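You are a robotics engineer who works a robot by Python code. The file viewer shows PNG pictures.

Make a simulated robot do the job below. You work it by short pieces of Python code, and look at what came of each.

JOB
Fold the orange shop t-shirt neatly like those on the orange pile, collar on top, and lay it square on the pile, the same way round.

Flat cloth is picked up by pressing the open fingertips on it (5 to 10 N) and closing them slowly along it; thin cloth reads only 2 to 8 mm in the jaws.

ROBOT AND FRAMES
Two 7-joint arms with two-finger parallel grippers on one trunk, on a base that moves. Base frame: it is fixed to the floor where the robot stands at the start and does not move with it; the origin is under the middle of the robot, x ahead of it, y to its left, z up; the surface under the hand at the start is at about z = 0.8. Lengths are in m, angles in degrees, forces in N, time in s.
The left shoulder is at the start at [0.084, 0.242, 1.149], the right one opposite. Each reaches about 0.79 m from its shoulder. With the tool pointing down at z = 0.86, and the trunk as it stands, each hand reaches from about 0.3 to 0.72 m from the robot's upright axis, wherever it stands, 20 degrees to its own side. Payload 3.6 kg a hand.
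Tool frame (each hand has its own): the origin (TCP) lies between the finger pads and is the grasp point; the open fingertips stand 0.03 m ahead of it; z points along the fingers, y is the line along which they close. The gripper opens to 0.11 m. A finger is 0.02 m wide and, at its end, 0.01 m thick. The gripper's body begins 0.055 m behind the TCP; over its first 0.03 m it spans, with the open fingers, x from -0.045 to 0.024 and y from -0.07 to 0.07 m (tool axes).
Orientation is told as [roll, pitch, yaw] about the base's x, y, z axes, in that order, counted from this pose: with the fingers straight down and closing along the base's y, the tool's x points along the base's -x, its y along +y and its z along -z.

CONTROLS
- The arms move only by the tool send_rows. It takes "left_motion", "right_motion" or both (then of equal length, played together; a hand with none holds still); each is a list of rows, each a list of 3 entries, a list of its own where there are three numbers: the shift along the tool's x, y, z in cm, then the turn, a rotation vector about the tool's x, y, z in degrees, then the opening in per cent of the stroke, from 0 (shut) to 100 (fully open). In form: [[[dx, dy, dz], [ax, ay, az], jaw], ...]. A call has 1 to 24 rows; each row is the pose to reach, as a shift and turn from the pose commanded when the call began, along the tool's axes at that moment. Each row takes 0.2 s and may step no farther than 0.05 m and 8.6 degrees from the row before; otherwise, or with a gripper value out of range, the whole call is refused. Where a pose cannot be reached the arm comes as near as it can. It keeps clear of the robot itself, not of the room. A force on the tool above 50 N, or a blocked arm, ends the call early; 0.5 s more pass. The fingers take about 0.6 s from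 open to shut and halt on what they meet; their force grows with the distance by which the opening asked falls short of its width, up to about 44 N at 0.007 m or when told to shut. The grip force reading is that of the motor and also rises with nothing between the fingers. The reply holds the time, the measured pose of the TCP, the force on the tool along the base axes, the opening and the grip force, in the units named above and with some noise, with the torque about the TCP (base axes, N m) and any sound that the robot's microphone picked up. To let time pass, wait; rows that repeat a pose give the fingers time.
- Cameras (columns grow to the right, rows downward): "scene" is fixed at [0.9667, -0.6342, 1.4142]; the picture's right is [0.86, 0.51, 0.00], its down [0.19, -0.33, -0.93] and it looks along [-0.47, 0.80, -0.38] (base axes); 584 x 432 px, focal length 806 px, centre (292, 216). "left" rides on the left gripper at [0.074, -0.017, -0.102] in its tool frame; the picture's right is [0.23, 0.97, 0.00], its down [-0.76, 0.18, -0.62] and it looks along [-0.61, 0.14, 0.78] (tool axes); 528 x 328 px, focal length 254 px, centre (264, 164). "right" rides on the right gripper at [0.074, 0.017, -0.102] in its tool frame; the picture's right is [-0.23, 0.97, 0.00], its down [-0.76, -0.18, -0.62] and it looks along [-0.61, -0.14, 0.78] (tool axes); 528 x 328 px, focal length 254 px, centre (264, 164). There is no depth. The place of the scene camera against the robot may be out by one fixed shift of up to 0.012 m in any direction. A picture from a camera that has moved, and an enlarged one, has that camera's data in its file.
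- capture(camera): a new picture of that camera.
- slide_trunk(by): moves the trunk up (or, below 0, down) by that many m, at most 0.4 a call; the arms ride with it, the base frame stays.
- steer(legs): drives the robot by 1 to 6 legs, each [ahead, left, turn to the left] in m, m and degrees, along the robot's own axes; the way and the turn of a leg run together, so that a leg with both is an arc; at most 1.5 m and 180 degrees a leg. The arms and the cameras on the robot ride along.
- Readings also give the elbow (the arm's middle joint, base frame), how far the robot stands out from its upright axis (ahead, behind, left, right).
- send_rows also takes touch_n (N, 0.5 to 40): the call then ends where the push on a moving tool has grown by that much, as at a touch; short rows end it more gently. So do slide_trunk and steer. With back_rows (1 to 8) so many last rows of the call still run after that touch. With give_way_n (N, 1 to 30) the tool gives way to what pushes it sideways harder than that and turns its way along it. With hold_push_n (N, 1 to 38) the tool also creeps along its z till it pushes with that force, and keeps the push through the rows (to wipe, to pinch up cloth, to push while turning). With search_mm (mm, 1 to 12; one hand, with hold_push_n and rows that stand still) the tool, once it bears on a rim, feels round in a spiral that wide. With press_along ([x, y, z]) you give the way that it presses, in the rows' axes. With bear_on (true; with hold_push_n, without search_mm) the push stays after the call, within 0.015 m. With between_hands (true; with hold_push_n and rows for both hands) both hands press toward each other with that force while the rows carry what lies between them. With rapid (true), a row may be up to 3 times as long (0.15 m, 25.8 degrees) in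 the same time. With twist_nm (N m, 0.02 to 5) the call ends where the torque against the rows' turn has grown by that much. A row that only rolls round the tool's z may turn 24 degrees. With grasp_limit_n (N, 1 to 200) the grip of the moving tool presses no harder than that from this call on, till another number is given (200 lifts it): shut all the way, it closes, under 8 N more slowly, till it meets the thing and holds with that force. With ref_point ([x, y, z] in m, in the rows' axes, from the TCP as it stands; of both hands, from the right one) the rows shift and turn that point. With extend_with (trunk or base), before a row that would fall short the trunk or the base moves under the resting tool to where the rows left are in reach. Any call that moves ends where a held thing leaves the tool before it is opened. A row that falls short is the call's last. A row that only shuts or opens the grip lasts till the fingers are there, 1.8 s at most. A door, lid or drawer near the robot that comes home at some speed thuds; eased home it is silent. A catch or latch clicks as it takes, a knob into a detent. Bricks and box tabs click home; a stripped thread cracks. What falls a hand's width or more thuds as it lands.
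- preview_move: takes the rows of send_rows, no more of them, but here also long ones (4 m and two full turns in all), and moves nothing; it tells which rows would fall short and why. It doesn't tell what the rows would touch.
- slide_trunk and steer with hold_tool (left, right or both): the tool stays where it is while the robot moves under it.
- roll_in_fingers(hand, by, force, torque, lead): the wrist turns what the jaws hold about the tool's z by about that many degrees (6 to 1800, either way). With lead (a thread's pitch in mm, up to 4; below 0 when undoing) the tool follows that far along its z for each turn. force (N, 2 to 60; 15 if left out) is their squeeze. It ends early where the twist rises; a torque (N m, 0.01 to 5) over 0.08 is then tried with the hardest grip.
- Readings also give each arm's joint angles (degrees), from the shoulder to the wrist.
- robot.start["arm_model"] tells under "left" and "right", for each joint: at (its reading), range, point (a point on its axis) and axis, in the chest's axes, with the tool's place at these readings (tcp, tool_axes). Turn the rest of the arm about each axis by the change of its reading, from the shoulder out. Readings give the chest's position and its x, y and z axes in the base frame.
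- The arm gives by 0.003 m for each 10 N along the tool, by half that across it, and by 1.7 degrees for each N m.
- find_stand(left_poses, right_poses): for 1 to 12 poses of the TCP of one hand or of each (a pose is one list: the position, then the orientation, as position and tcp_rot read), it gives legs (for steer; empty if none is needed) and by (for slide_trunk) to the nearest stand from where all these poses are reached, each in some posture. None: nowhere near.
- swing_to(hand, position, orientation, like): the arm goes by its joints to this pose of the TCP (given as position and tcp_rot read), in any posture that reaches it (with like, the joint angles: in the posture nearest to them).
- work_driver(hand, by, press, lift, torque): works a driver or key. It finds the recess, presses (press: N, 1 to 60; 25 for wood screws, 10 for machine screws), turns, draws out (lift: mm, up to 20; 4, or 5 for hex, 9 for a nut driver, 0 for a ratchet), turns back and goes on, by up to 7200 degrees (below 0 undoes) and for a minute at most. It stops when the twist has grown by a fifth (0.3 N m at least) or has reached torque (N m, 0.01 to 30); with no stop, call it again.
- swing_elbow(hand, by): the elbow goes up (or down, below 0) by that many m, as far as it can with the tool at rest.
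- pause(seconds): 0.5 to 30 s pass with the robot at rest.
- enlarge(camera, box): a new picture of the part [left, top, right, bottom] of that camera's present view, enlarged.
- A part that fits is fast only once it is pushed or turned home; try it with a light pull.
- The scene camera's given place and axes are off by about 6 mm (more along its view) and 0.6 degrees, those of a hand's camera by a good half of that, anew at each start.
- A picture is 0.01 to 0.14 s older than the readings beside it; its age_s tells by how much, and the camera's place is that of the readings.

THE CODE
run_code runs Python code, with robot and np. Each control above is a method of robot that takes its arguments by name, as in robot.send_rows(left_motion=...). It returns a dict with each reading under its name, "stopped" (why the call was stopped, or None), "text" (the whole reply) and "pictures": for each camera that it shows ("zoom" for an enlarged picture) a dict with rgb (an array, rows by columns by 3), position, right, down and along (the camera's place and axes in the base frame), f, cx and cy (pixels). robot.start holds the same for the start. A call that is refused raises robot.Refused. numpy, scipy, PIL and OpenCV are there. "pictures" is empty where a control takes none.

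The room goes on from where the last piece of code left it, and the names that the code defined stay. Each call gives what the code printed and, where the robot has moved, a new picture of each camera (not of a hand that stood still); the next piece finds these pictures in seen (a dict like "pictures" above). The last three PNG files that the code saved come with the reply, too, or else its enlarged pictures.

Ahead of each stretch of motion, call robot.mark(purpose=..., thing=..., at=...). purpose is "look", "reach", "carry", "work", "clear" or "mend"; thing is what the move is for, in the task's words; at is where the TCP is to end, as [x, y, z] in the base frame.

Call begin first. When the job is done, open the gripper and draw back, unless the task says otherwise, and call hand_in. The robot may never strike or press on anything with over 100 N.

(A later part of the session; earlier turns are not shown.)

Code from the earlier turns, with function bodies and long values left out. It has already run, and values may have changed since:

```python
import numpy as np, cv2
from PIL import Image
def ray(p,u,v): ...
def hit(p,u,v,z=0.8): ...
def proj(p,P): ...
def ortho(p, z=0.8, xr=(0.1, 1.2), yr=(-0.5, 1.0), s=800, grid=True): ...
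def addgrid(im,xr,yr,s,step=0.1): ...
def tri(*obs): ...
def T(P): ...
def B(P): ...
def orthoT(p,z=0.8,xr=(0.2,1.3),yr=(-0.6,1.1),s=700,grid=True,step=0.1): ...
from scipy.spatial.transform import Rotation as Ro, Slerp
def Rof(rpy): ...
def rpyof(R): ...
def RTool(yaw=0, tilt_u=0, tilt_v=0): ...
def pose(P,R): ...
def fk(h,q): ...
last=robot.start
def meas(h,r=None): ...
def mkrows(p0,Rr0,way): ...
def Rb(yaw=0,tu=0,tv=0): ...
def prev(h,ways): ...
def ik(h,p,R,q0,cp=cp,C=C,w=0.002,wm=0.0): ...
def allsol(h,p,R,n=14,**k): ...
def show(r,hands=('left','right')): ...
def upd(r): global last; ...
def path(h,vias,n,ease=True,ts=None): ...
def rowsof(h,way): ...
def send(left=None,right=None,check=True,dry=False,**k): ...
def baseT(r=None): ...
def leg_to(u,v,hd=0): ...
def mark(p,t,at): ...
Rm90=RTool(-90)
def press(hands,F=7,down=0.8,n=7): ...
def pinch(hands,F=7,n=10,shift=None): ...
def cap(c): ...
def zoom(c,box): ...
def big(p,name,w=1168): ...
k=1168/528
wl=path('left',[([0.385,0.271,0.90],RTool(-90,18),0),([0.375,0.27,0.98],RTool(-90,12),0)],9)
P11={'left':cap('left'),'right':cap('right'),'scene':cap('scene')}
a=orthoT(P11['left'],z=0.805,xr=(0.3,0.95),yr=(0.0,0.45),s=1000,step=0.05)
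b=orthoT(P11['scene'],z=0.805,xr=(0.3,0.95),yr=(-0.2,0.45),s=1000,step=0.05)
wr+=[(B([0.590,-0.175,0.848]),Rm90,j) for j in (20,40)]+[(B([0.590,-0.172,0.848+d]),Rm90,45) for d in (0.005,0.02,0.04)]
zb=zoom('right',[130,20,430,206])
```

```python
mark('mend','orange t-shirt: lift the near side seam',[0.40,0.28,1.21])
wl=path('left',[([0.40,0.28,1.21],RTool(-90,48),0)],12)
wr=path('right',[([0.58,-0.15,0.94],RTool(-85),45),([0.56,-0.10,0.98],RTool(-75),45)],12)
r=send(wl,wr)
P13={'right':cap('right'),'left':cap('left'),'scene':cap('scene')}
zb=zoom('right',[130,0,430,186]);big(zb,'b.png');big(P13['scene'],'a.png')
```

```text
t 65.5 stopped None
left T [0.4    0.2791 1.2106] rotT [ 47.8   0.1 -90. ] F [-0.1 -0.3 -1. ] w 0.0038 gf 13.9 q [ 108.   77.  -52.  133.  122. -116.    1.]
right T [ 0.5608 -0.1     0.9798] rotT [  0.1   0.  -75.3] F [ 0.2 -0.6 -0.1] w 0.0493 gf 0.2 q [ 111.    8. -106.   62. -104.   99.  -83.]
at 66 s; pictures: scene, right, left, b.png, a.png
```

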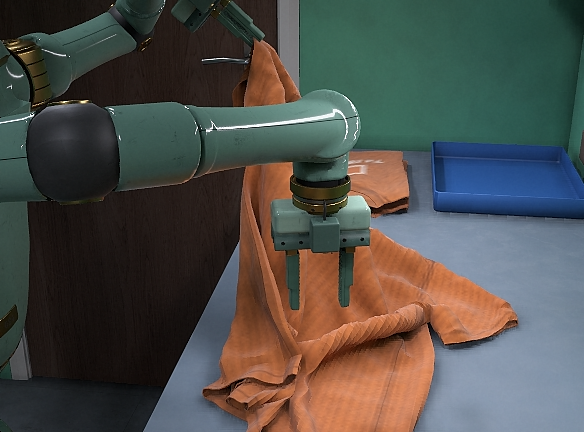

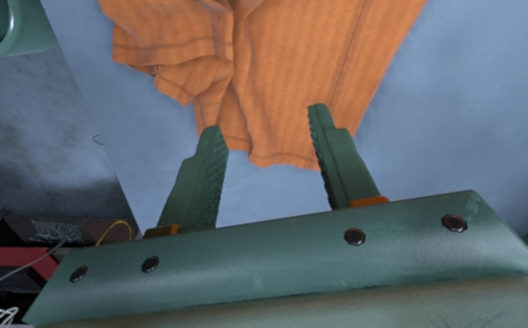

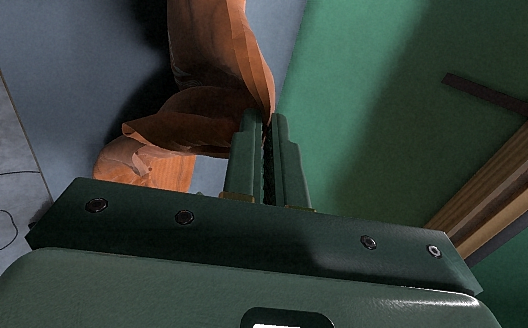

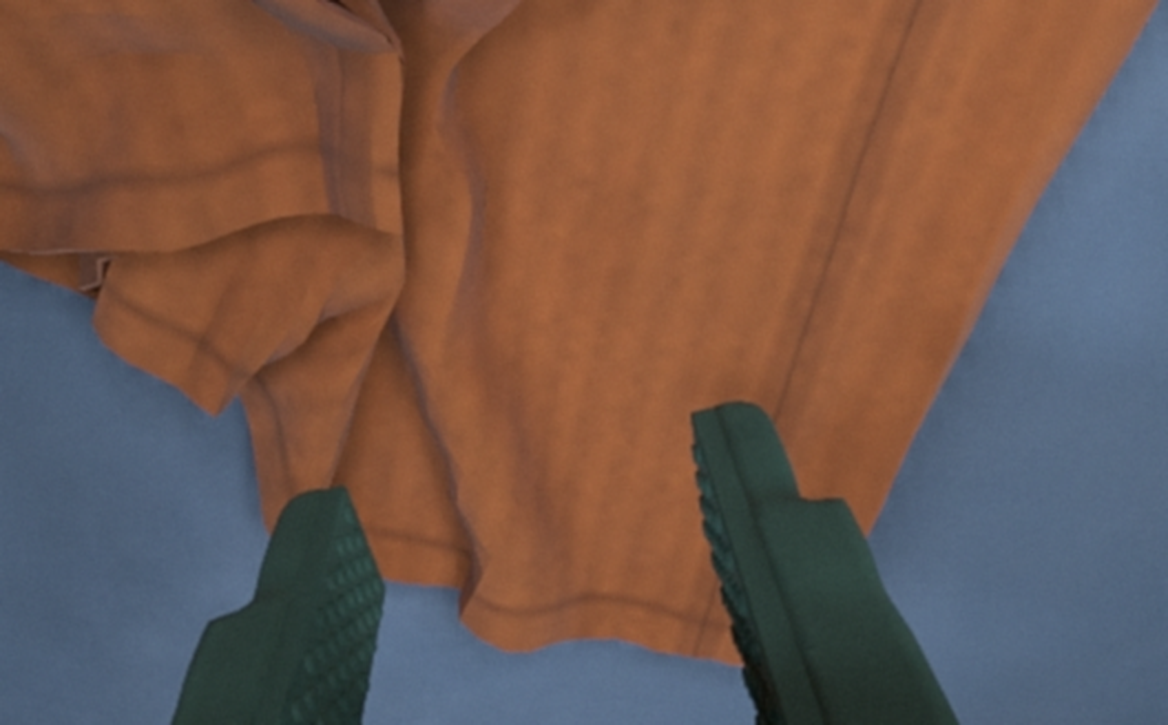

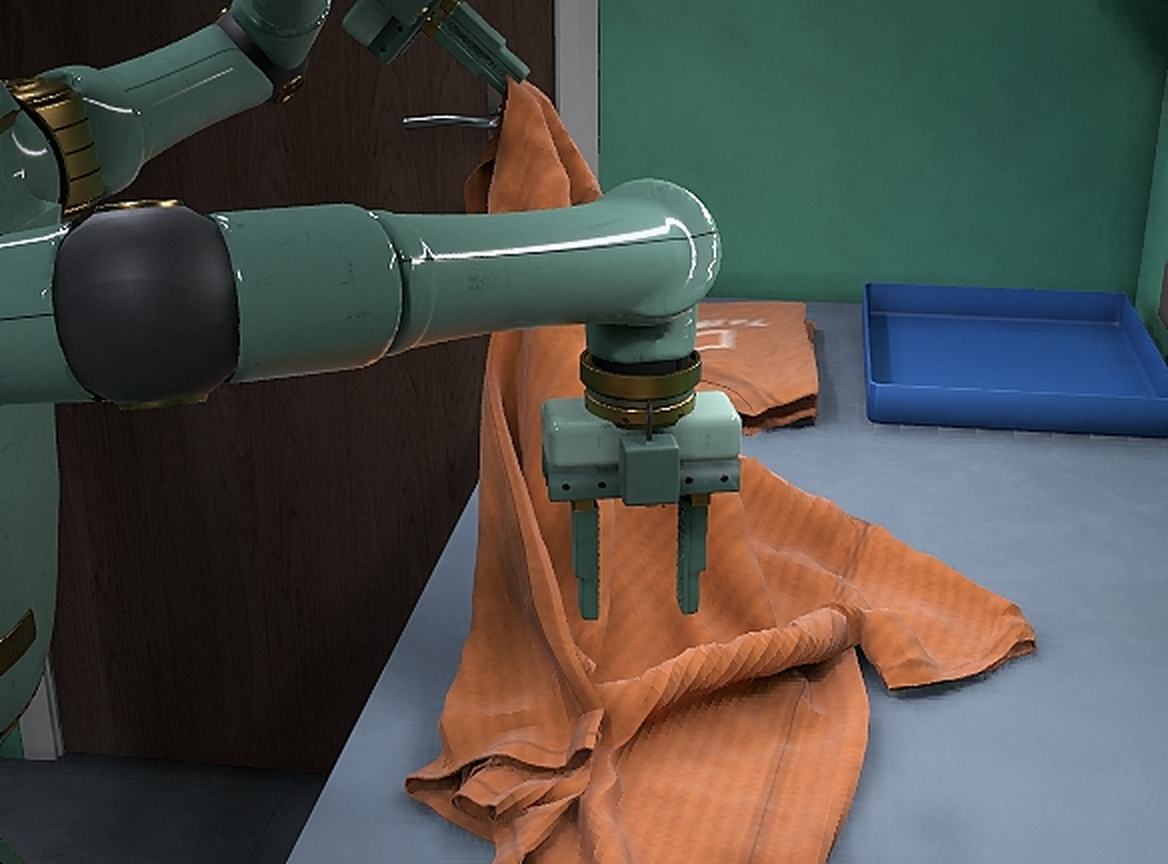

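```python
zs=zoom('scene',[240,310,340,410]);big(zs,'a.png',1168)
X,e=tri((zb,403/k,232/k),(P13['scene'],295,381));print('corner',T(X),e)
X,e=tri((zb,403/k,55/k),(P13['scene'],301,356));print('kink',T(X),e)
L=P13['left']
for u,v in [(308,0),(277,115),(445,77),(528,108),(425,228),(528,125),(450,250),(528,190),(470,265),(528,215)]:
    o,d=ray(L,u,v);o=T(o);d=T(d)
    print((u,v),'table',o+d*(0.8-o[2])/d[2],'u=1.08',o+d*(1.08-o[0])/d[0],'u=.88',o+d*(0.88-o[0])/d[0])
big(zoom('left',[380,40,528,300]),'b.png',1056)
```

```text
corner [ 0.5333 -0.0971  0.8341] [0.0015, 0.0015]
kink [ 0.5361 -0.0581  0.8468] [0.0011, 0.0011]
(308, 0) table [1.032  0.2994 0.8   ] u=1.08 [1.08   0.2958 0.7689] u=.88 [0.88   0.3108 0.8987]
(277, 115) table [ 1.045  -0.0709  0.8   ] u=1.08 [ 1.08   -0.0912  0.7777] u=.88 [0.88   0.0247 0.9052]
(445, 77) table [ 6.2334 -0.5158  0.8   ] u=1.08 [1.08   0.2405 1.2062] u=.88 [0.88   0.2699 1.2219]
(528, 108) table [-2.9745  0.8217  0.8   ] u=1.08 [1.08   0.2438 1.3755] u=.88 [0.88   0.2723 1.3471]
(425, 228) table [-2.4301  2.1444  0.8   ] u=1.08 [ 1.08   -0.1477  1.3971] u=.88 [ 0.88   -0.0171  1.363 ]
(528, 125) table [-2.4262  0.8491  0.8   ] u=1.08 [1.08   0.2142 1.3972] u=.88 [0.88   0.2504 1.3632]
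(450, 250) table [-1.3634  1.4816  0.8   ] u=1.08 [ 1.08   -0.1632  1.4801] u=.88 [ 0.88   -0.0286  1.4244]
(528, 190) table [-1.307   0.9051  0.8   ] u=1.08 [1.08   0.0918 1.4875] u=.88 [0.88   0.1599 1.4299]
(470, 265) table [-1.0074  1.2494  0.8   ] u=1.08 [ 1.08   -0.1675  1.5376] u=.88 [ 0.88   -0.0318  1.467 ]
(528, 215) table [-1.0694  0.917   0.8   ] u=1.08 [1.08   0.0403 1.5255] u=.88 [0.88   0.1218 1.458 ]
at 66 s; pictures: a.png, b.png
```

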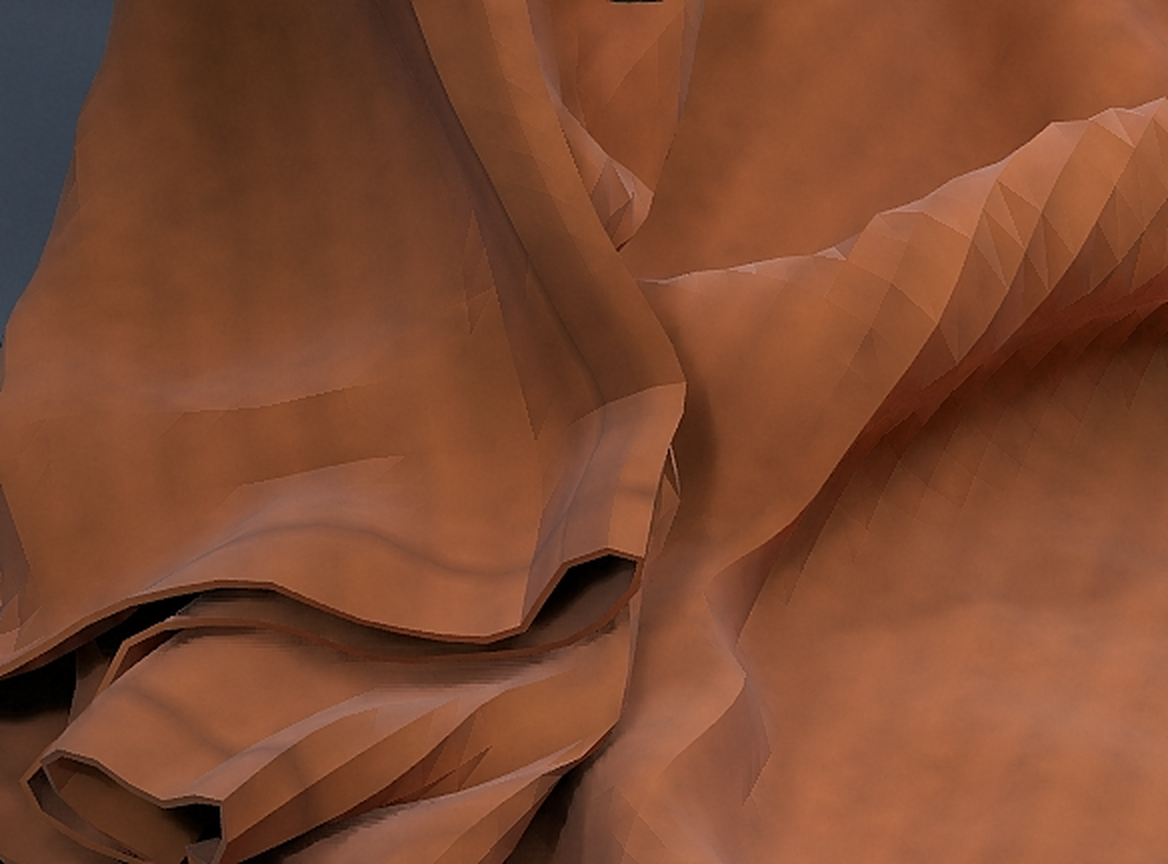

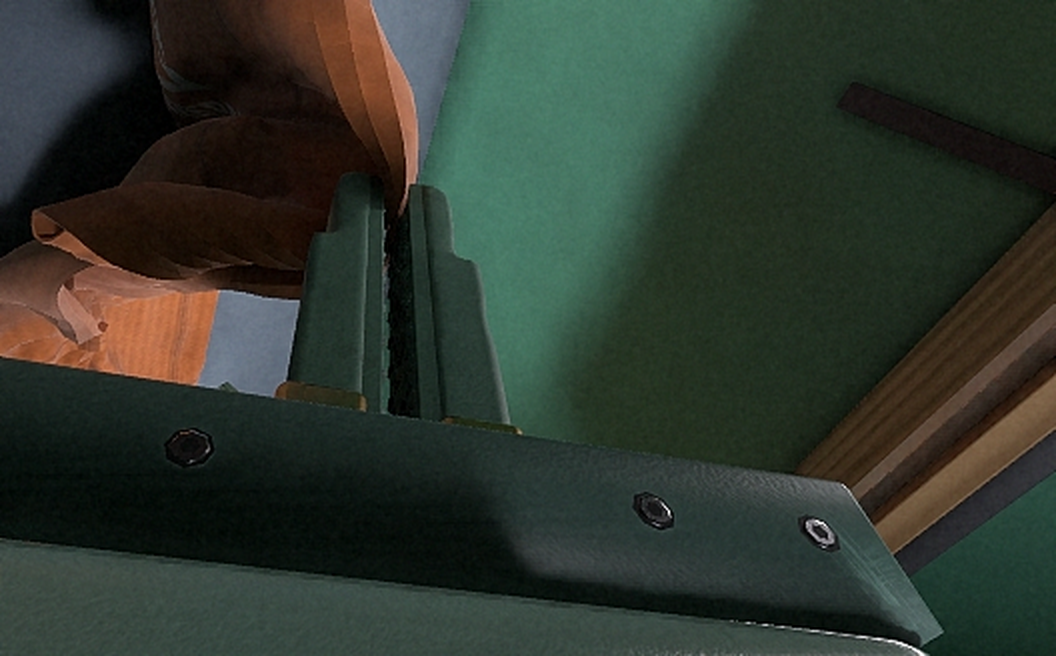

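```python
mark('mend','orange t-shirt: lift till the near hem corner hangs free',[0.44,0.19,1.43])
wl=path('left',[([0.44,0.19,1.43],RTool(-90,72),0)],13)
wr=path('right',[([0.53,-0.22,0.96],RTool(-90,0,55),45)],13)
r=send(wl,wr)
P14={'right':cap('right'),'left':cap('left'),'scene':cap('scene')}
big(P14['right'],'b.png',1056);big(P14['scene'],'a.png');big(P14['left'],'c.png',1056)
```

```text
t 69.2 stopped None
left T [0.4399 0.1892 1.4291] rotT [ 72.1   0.4 -89.9] F [-0.2  0.1 -1.5] w 0.0038 gf 14.0 q [ 131.   45.  -53.  109.  111. -129.    8.]
right T [ 0.5295 -0.2205  0.9603] rotT [ -0.2  55.  -90.3] F [ 0.6 -0.2  0. ] w 0.0493 gf 0.1 q [ 82.  48. -76.  82. -72.  74. -92.]
at 72 s; pictures: scene, right, left, b.png, a.png, c.png
```

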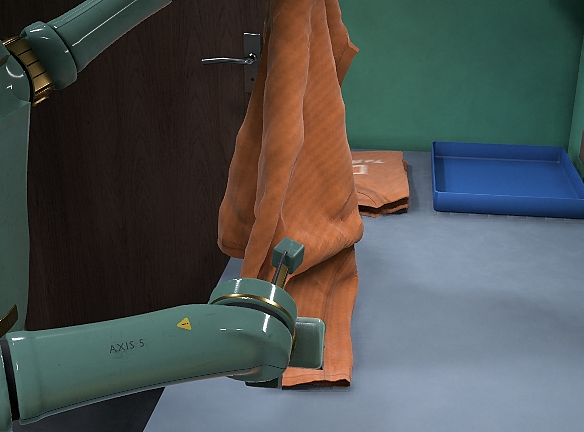

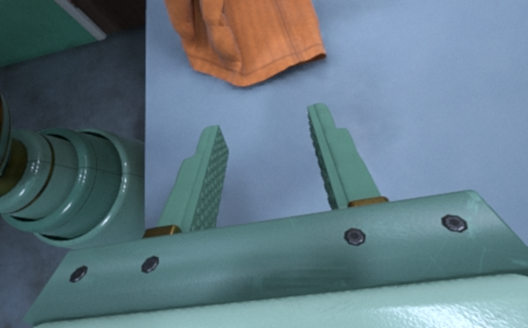

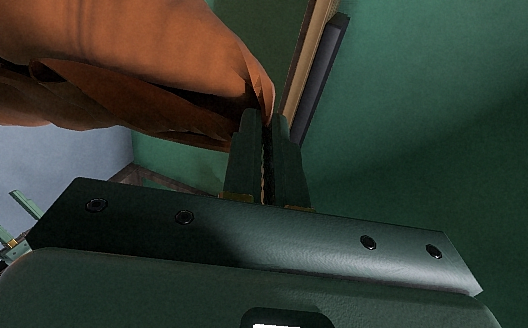

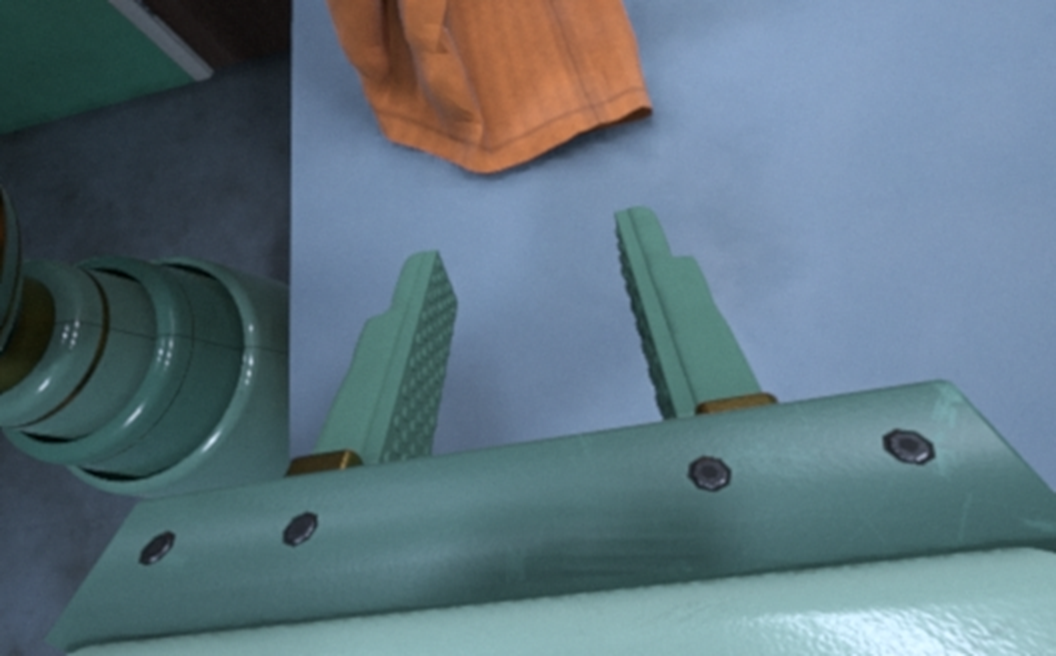

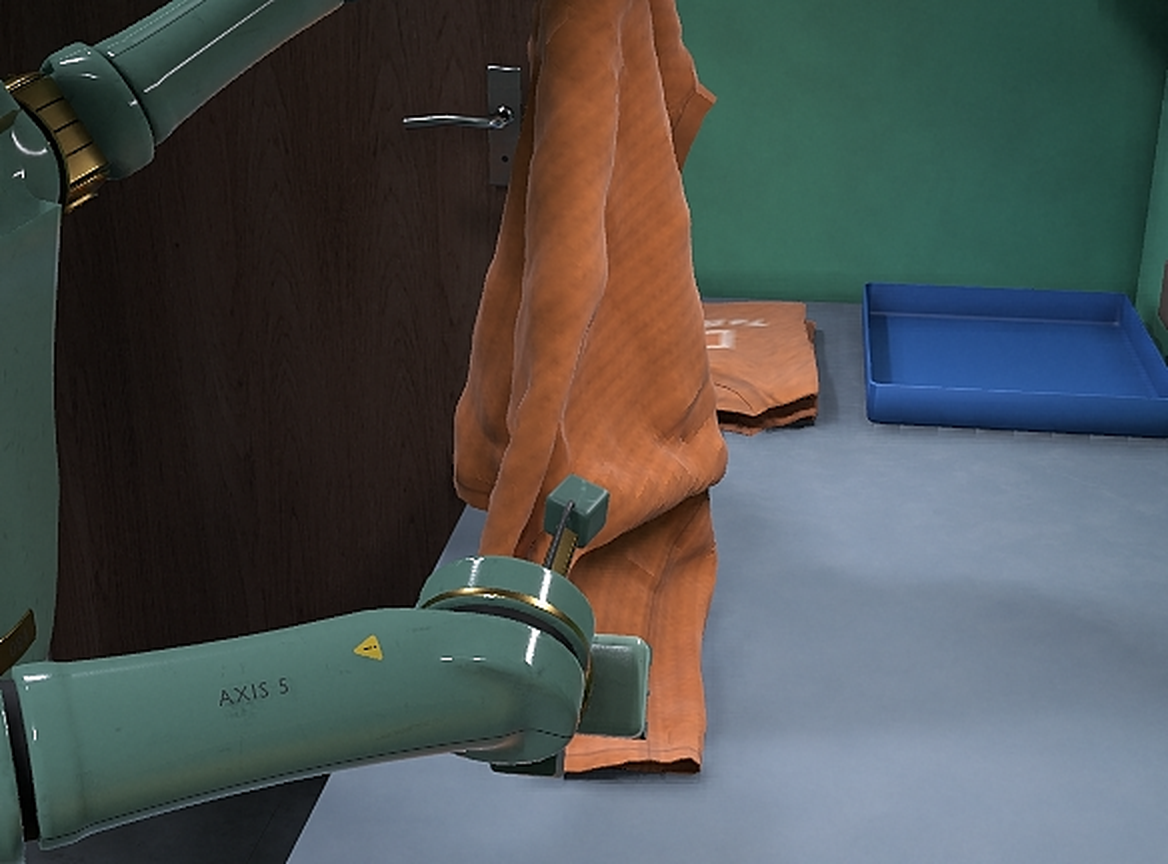

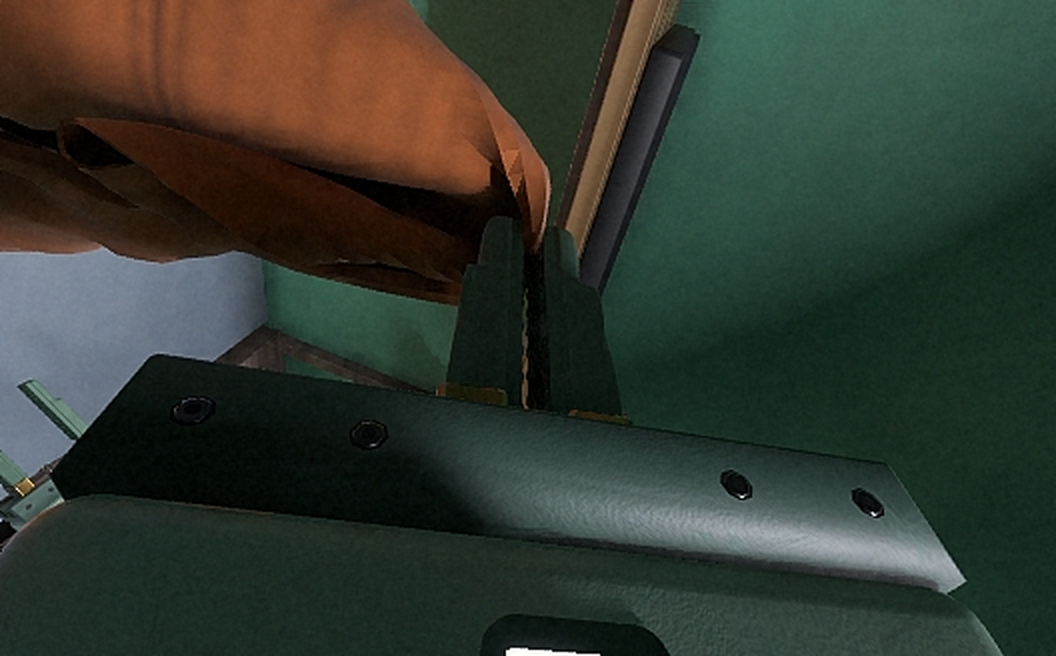

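```python
wr=path('right',[([0.46,-0.09,0.93],RTool(-90,0,82),45)],7)
r=send(right=wr)
P15={'right':cap('right'),'scene':cap('scene')}
zb=zoom('right',[130,0,430,186]);big(zb,'b.png');zs=zoom('scene',[205,200,385,400]);big(zs,'a.png')
L2=P14['left']
print([ (T(ray(L2,u,v)[0]),T(ray(L2,u,v)[1])) for u,v in [(308,0),(316,0),(339,0),(350,20),(302,145)]])
```

```text
t 74.2 stopped None
right T [ 0.4599 -0.0897  0.9293] rotT [  0.1  81.9 -89.9] F [ 0.8 -0.5 -0.6] w 0.0493 gf 0.0 q [ 56.  40. -63.  94. -56.  50. -97.]
[(array([0.3375, 0.2628, 1.445 ]), array([ 1.1863, -0.0747, -0.1798])), (array([0.3375, 0.2628, 1.445 ]), array([ 1.1958, -0.0678, -0.1506])), (array([0.3375, 0.2628, 1.445 ]), array([ 1.2229, -0.0478, -0.0667])), (array([0.3375, 0.2628, 1.445 ]), array([ 1.1937, -0.0983,  0.0014])), (array([0.3375, 0.2628, 1.445 ]), array([ 0.8729, -0.5156,  0.0012]))]
at 74 s; pictures: scene, right, b.png, a.png
```

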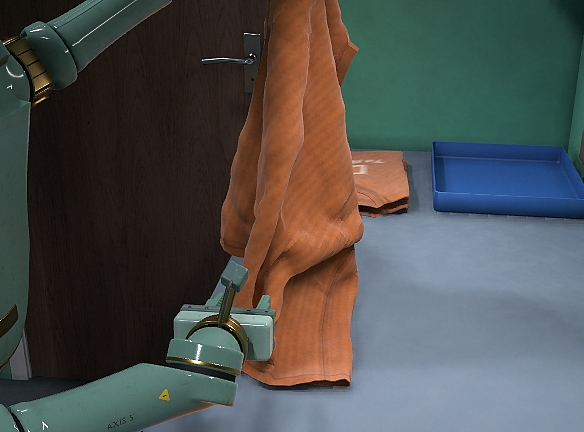

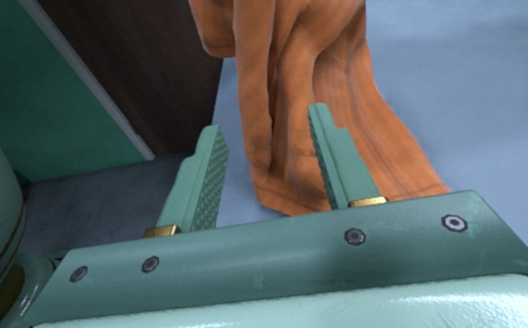

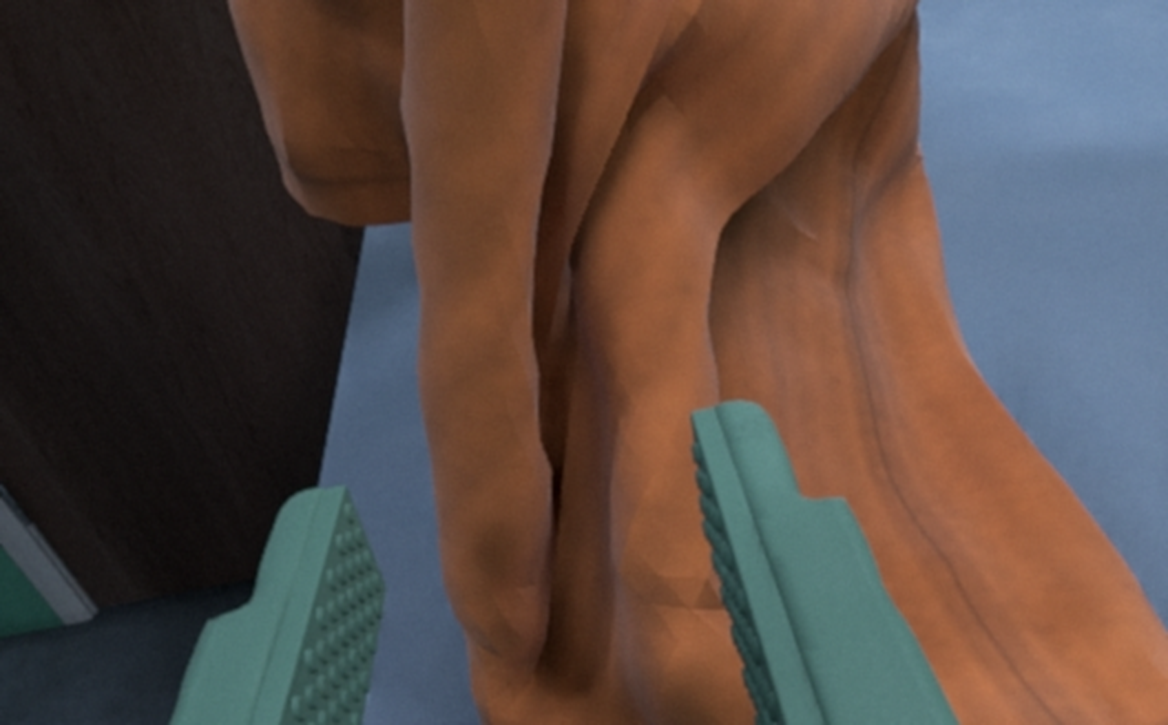

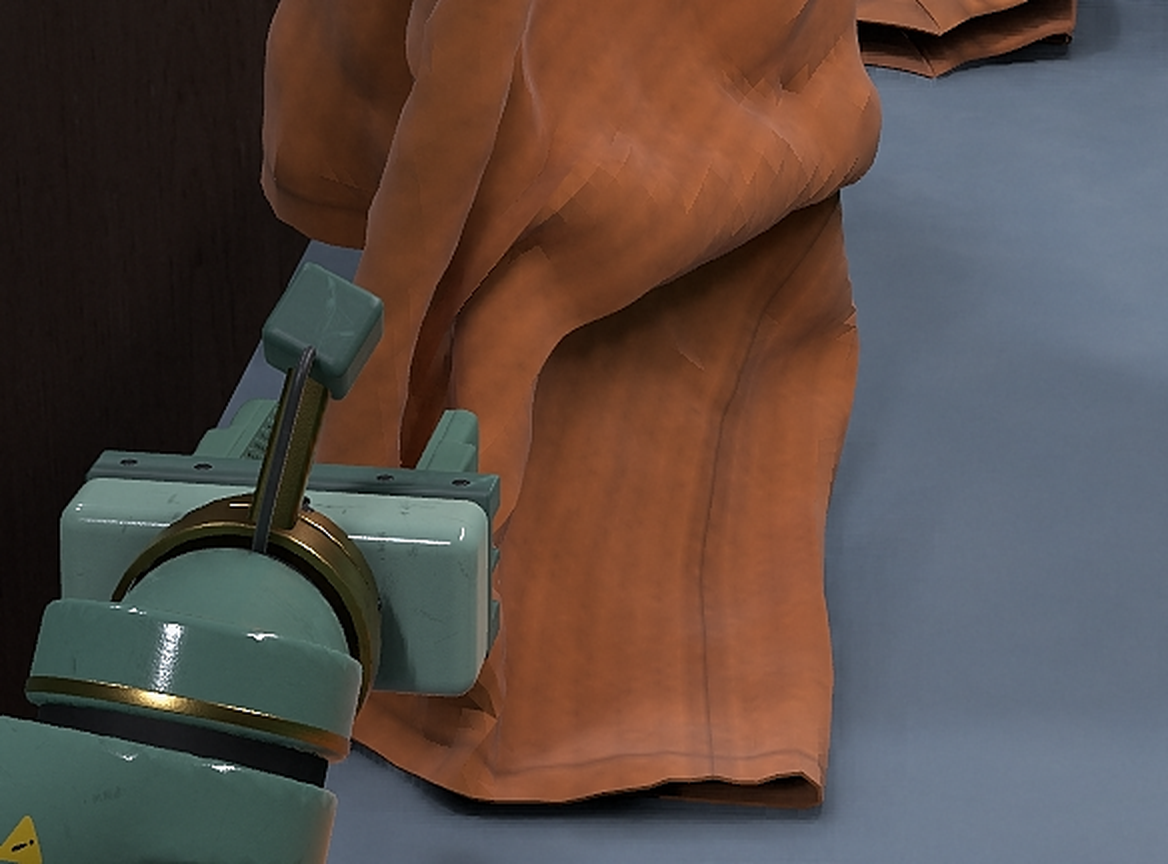

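```python
X,e=tri((zb,290/k,185/k),(zs,268/2,190/2));print('hem piece',T(X),e)
X,e=tri((zb,720/k,225/k),(zs,565/2,335/2));print('ridge',T(X),e)
X,e=tri((zb,918/k,155/k),(zs,856/2,322/2));print('far edge pt',T(X),e)
big(zoom('scene',[195,0,385,290]),'a.png')
big(zoom('left',[0,0,300,186]),'b.png')
# shelf front lower edge from two views
zsh=robot.enlarge(camera='left',box=[270,0,400,160])['pictures']['zoom'];big(zsh,'c.png',1056)
for u,v in [(528,150),(528,160),(528,172)]:
    o,d=ray(L,u,v);print(T(o),T(d))
```

```text
hem piece [0.3866 0.1452 0.9058] [0.0007, 0.0007]
ridge [0.5073 0.0524 0.9041] [0.0003, 0.0003]
far edge pt [0.5947 0.1819 0.8503] [0.0005, 0.0005]
[0.313  0.3531 1.2666] [ 1.3731 -0.3297  0.2936]
[0.313  0.3531 1.2666] [ 1.3597 -0.3597  0.3152]
[0.313  0.3531 1.2666] [ 1.3437 -0.3956  0.3412]
at 74 s; pictures: a.png, b.png, c.png
```

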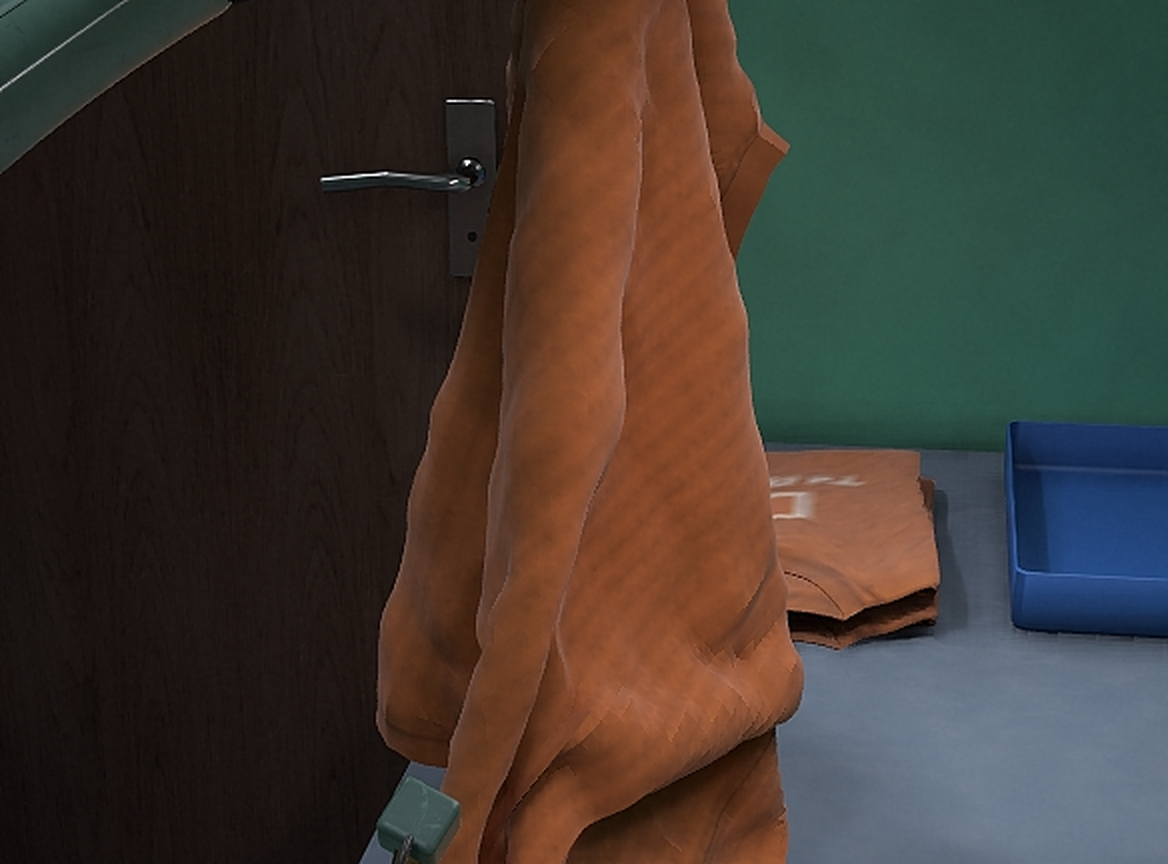

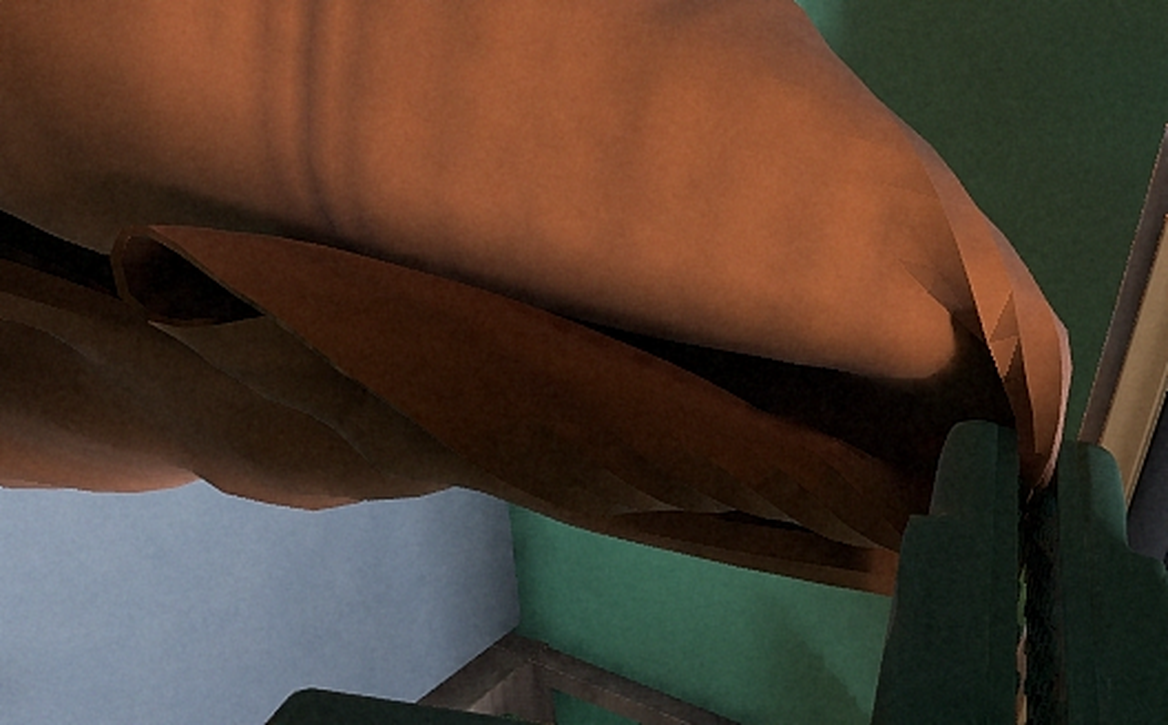

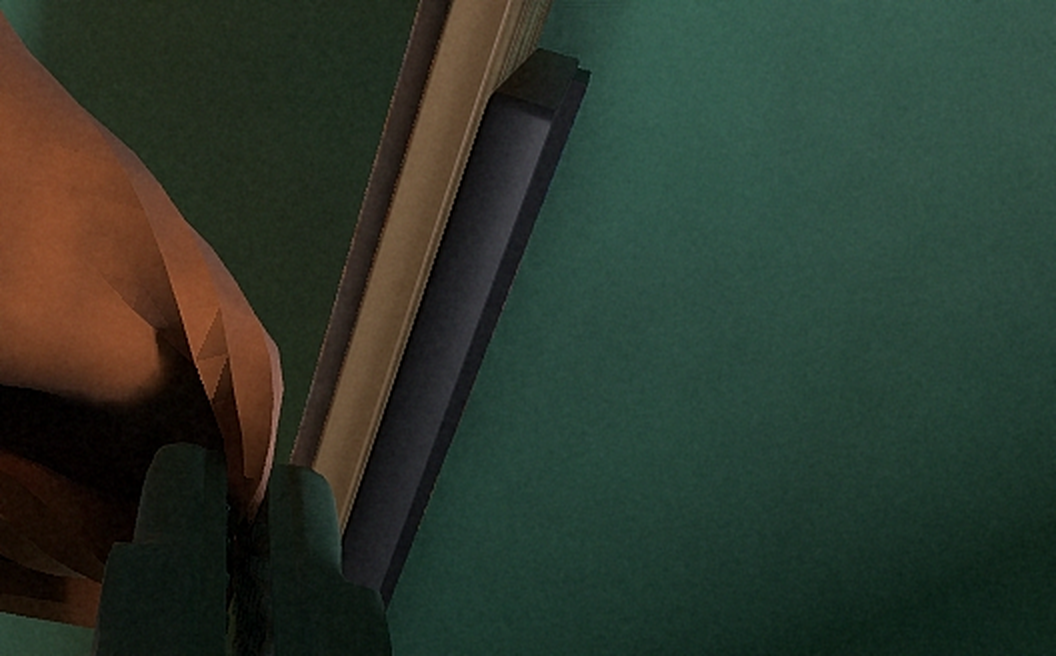

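```python
def Rz(a): return Ro.from_euler('z',a,degrees=True).as_matrix()
RG=Rz(-25)@RTool(-90,0,84)
mark('mend','orange t-shirt, near hem corner',[0.39,0.14,0.92])
wr=path('right',[([0.39,-0.04,0.925],Rz(-12)@RTool(-90,0,83),45),([0.352,0.065,0.92],RG,45)],9)
r=send(right=wr)
P16={'right':cap('right'),'scene':cap('scene')}
zb2=zoom('right',[130,0,430,186]);big(zb2,'b.png');zs2=zoom('scene',[185,150,325,330]);big(zs2,'a.png')
```

```text
t 76.4 stopped None
right T [0.3509 0.0646 0.9188] rotT [   0.4   83.9 -114.5] F [ 0.4 -1.  -0.7] w 0.0493 gf 0.0 q [  73.   22. -107.  119.  -26.  -44.  -70.]
at 76 s; pictures: scene, right, b.png, a.png
```

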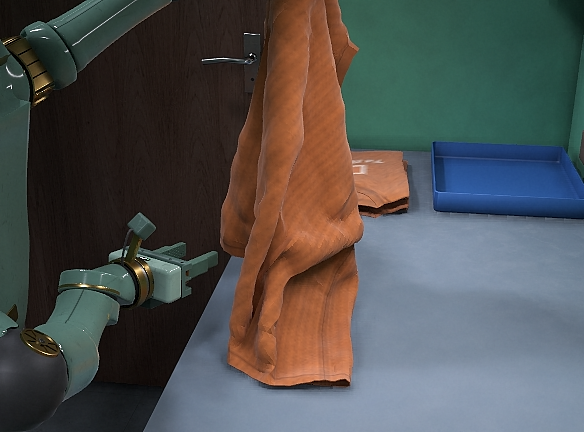

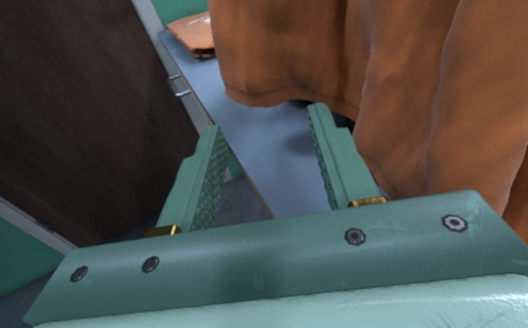

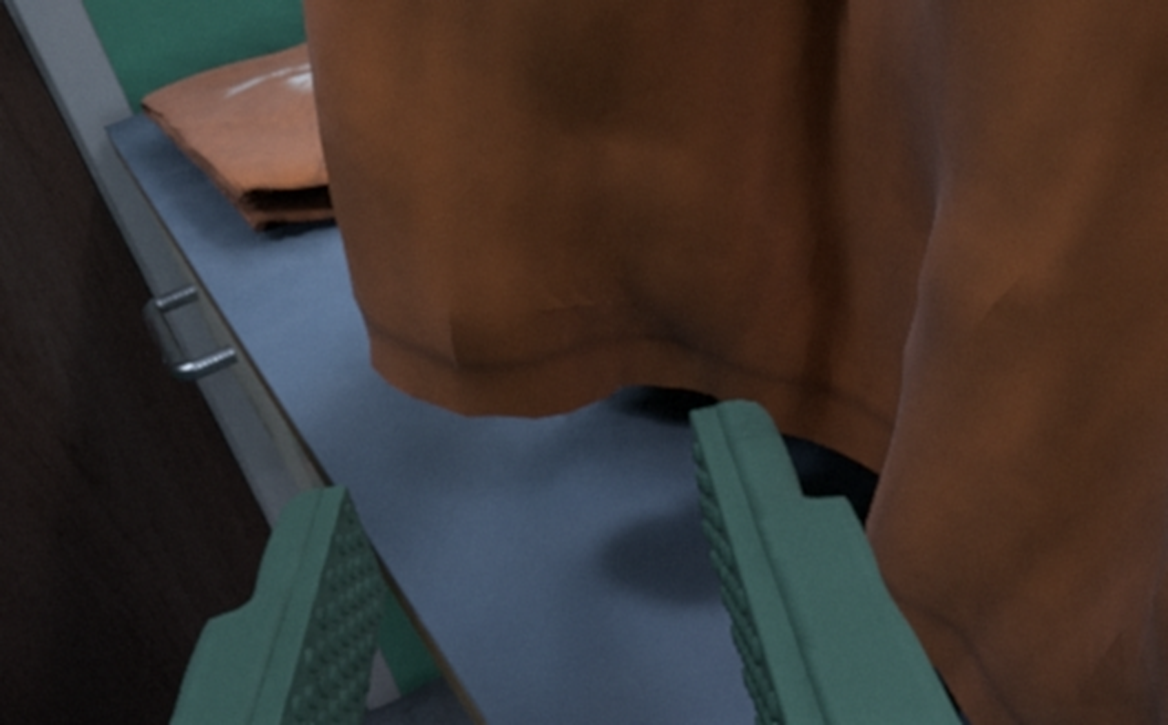

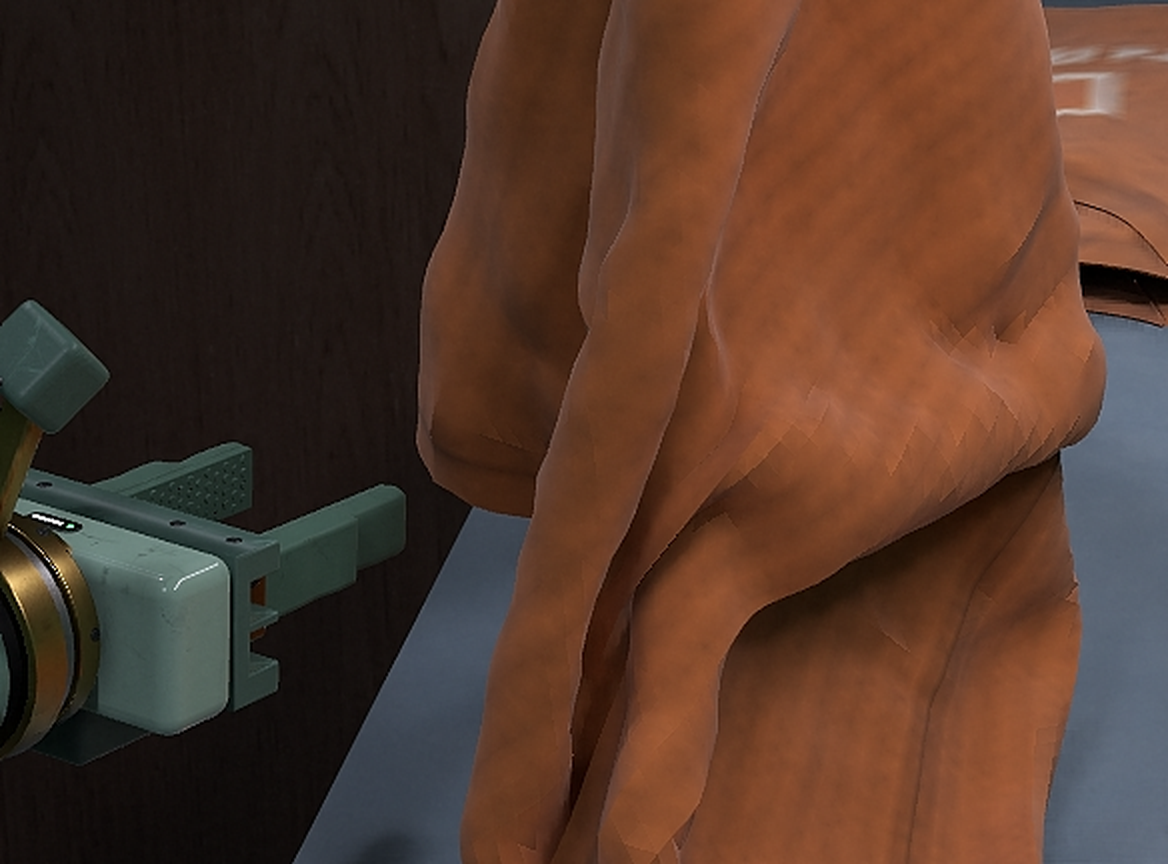

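```python
X,e=tri((zb2,372/k,345/k),(zs2,418/2,440/2));print('left end',T(X),e)
X,e=tri((zb2,372/k,345/k),(zb,290/k,185/k));print('left end',T(X),e)
def chest(r=None):
    r=r or last; return dict(cp=np.array(r['chest position']),C=np.array(r['chest axes']).T)
def pv(h,vias,n=24,ts=None):
    w=path(h,vias,n,ease=False,ts=ts); return robot.preview_move(**{h+'_motion':rowsof(h,w)})['text']
print(pv('right',[([0.385,0.14,0.92],RG,0),([0.45,0.0,1.05],Rz(-45)@RTool(-90,0,70),0),([0.47,-0.28,1.36],RTool(-90,72),0),([0.62,-0.28,1.42],RTool(-90,72),0),([0.5,-0.28,1.15],RTool(-90,45),0),([0.36,-0.28,0.93],RTool(-90,0),0),([0.5,-0.28,0.85],RTool(-90,-20),0)]))
for P,R in [([0.47,-0.28,1.36],RTool(-90,72)),([0.36,-0.28,0.93],RTool(-90,0)),([0.39,0.15,0.92],Rz(-90)@RTool(-90,0,84))]:
    print(P)
    for q,el in allsol('right',B(P),R,n=20,**chest()): print('  ',np.round(q),T(el))
```

```text
left end [0.3708 0.2063 0.8868] [0.0046, 0.0046]
left end [0.37   0.2063 0.8881] [0.0035, 0.0035]
right hand would fall short: row 12, 13, 14, 15, 16 (row 12: joint 6, 7 at its end (1 is at the shoulder); short by 0.012 m and 1.0 degrees; another posture of the arm reaches the last pose; with extend_with the robot looks for a place from which the rows are in reach)
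[0.47, -0.28, 1.36]
   [  -9.  130.   63.  118. -127.   78.  -41.] [ 0.1365 -0.5166  1.3515]
   [ 144.   53.  -85.  118. -143.  100.  -55.] [ 0.1997 -0.5267  1.2962]
   [ 102.   31.  -28.  118.  153.  157. -117.] [ 0.3248 -0.4428  1.1819]
[0.36, -0.28, 0.93]
   [-35. 144.  28. 129. 118. -54. 172.] [ 0.2535 -0.4661  1.3145]
   [ 105.   58. -101.  129. -123.   99.  -49.] [ 0.2422 -0.5417  1.1585]
   [ -45.  133.   43.  129. -103.   71.  -39.] [ 0.2501 -0.5088  1.2596]
[0.39, 0.15, 0.92]
at 76 s; pictures: scene
```

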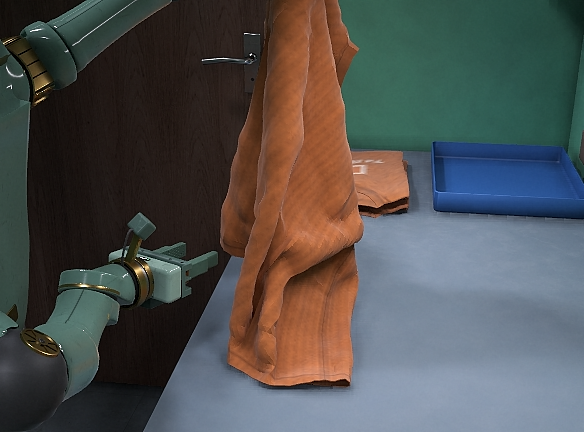

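```python
def poly(pts,n=60):
    pts=np.array(pts,float);s=np.r_[0,np.cumsum(np.linalg.norm(np.diff(pts,axis=0),axis=1))];t=np.linspace(0,s[-1],n)
    return np.c_[np.interp(t,s,pts[:,0]),np.interp(t,s,pts[:,1])]
A=np.array([(372,365),(410,395),(465,413),(545,417),(620,388),(715,395)])/k
for nm,cam,Bp in [('P15',zb,poly([(283,180),(310,215),(355,226),(410,222)])/k),('scene',zs2,poly([(418,440),(435,483),(490,510),(533,516)])/2)]:
    for a_ in A:
        res=[tri((zb2,*a_),(cam,*b_)) for b_ in Bp];i=int(np.argmin([x[1][0] for x in res]));print(nm,a_*k,i,T(res[i][0]),res[i][1])
zc=zoom('right',[205,30,305,110]);big(cv2.convertScaleAbs(zc['rgb'],alpha=1.8),'a.png')
big(cv2.convertScaleAbs(zoom('scene',[205,200,275,270])['rgb'],alpha=1.8),'b.png')
```

```text
P15 [372. 365.] 0 [0.3681 0.2026 0.8885] [0.0003, 0.0003]
P15 [410. 395.] 12 [0.3732 0.1951 0.8811] [0.0, 0.0]
P15 [465. 413.] 35 [0.387  0.2008 0.8665] [0.0002, 0.0002]
P15 [545. 417.] 36 [0.3959 0.1642 0.8795] [0.0012, 0.0012]
P15 [620. 388.] 54 [0.4129 0.1578 0.8806] [0.0, 0.0]
P15 [715. 395.] 34 [0.4082 0.1085 0.9034] [0.0001, 0.0001]
scene [372. 365.] 0 [0.3695 0.2105 0.8824] [0.0023, 0.0023]
scene [410. 395.] 7 [0.374  0.1988 0.8791] [0.0001, 0.0001]
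scene [465. 413.] 18 [0.3816 0.1806 0.8784] [0.0, 0.0]
scene [545. 417.] 42 [0.4004 0.1773 0.8705] [0.0008, 0.0008]
scene [620. 388.] 28 [0.4008 0.1315 0.8981] [0.0, 0.0]
scene [715. 395.] 41 [0.413  0.1166 0.8992] [0.0016, 0.0016]
at 76 s; pictures: a.png, b.png
```

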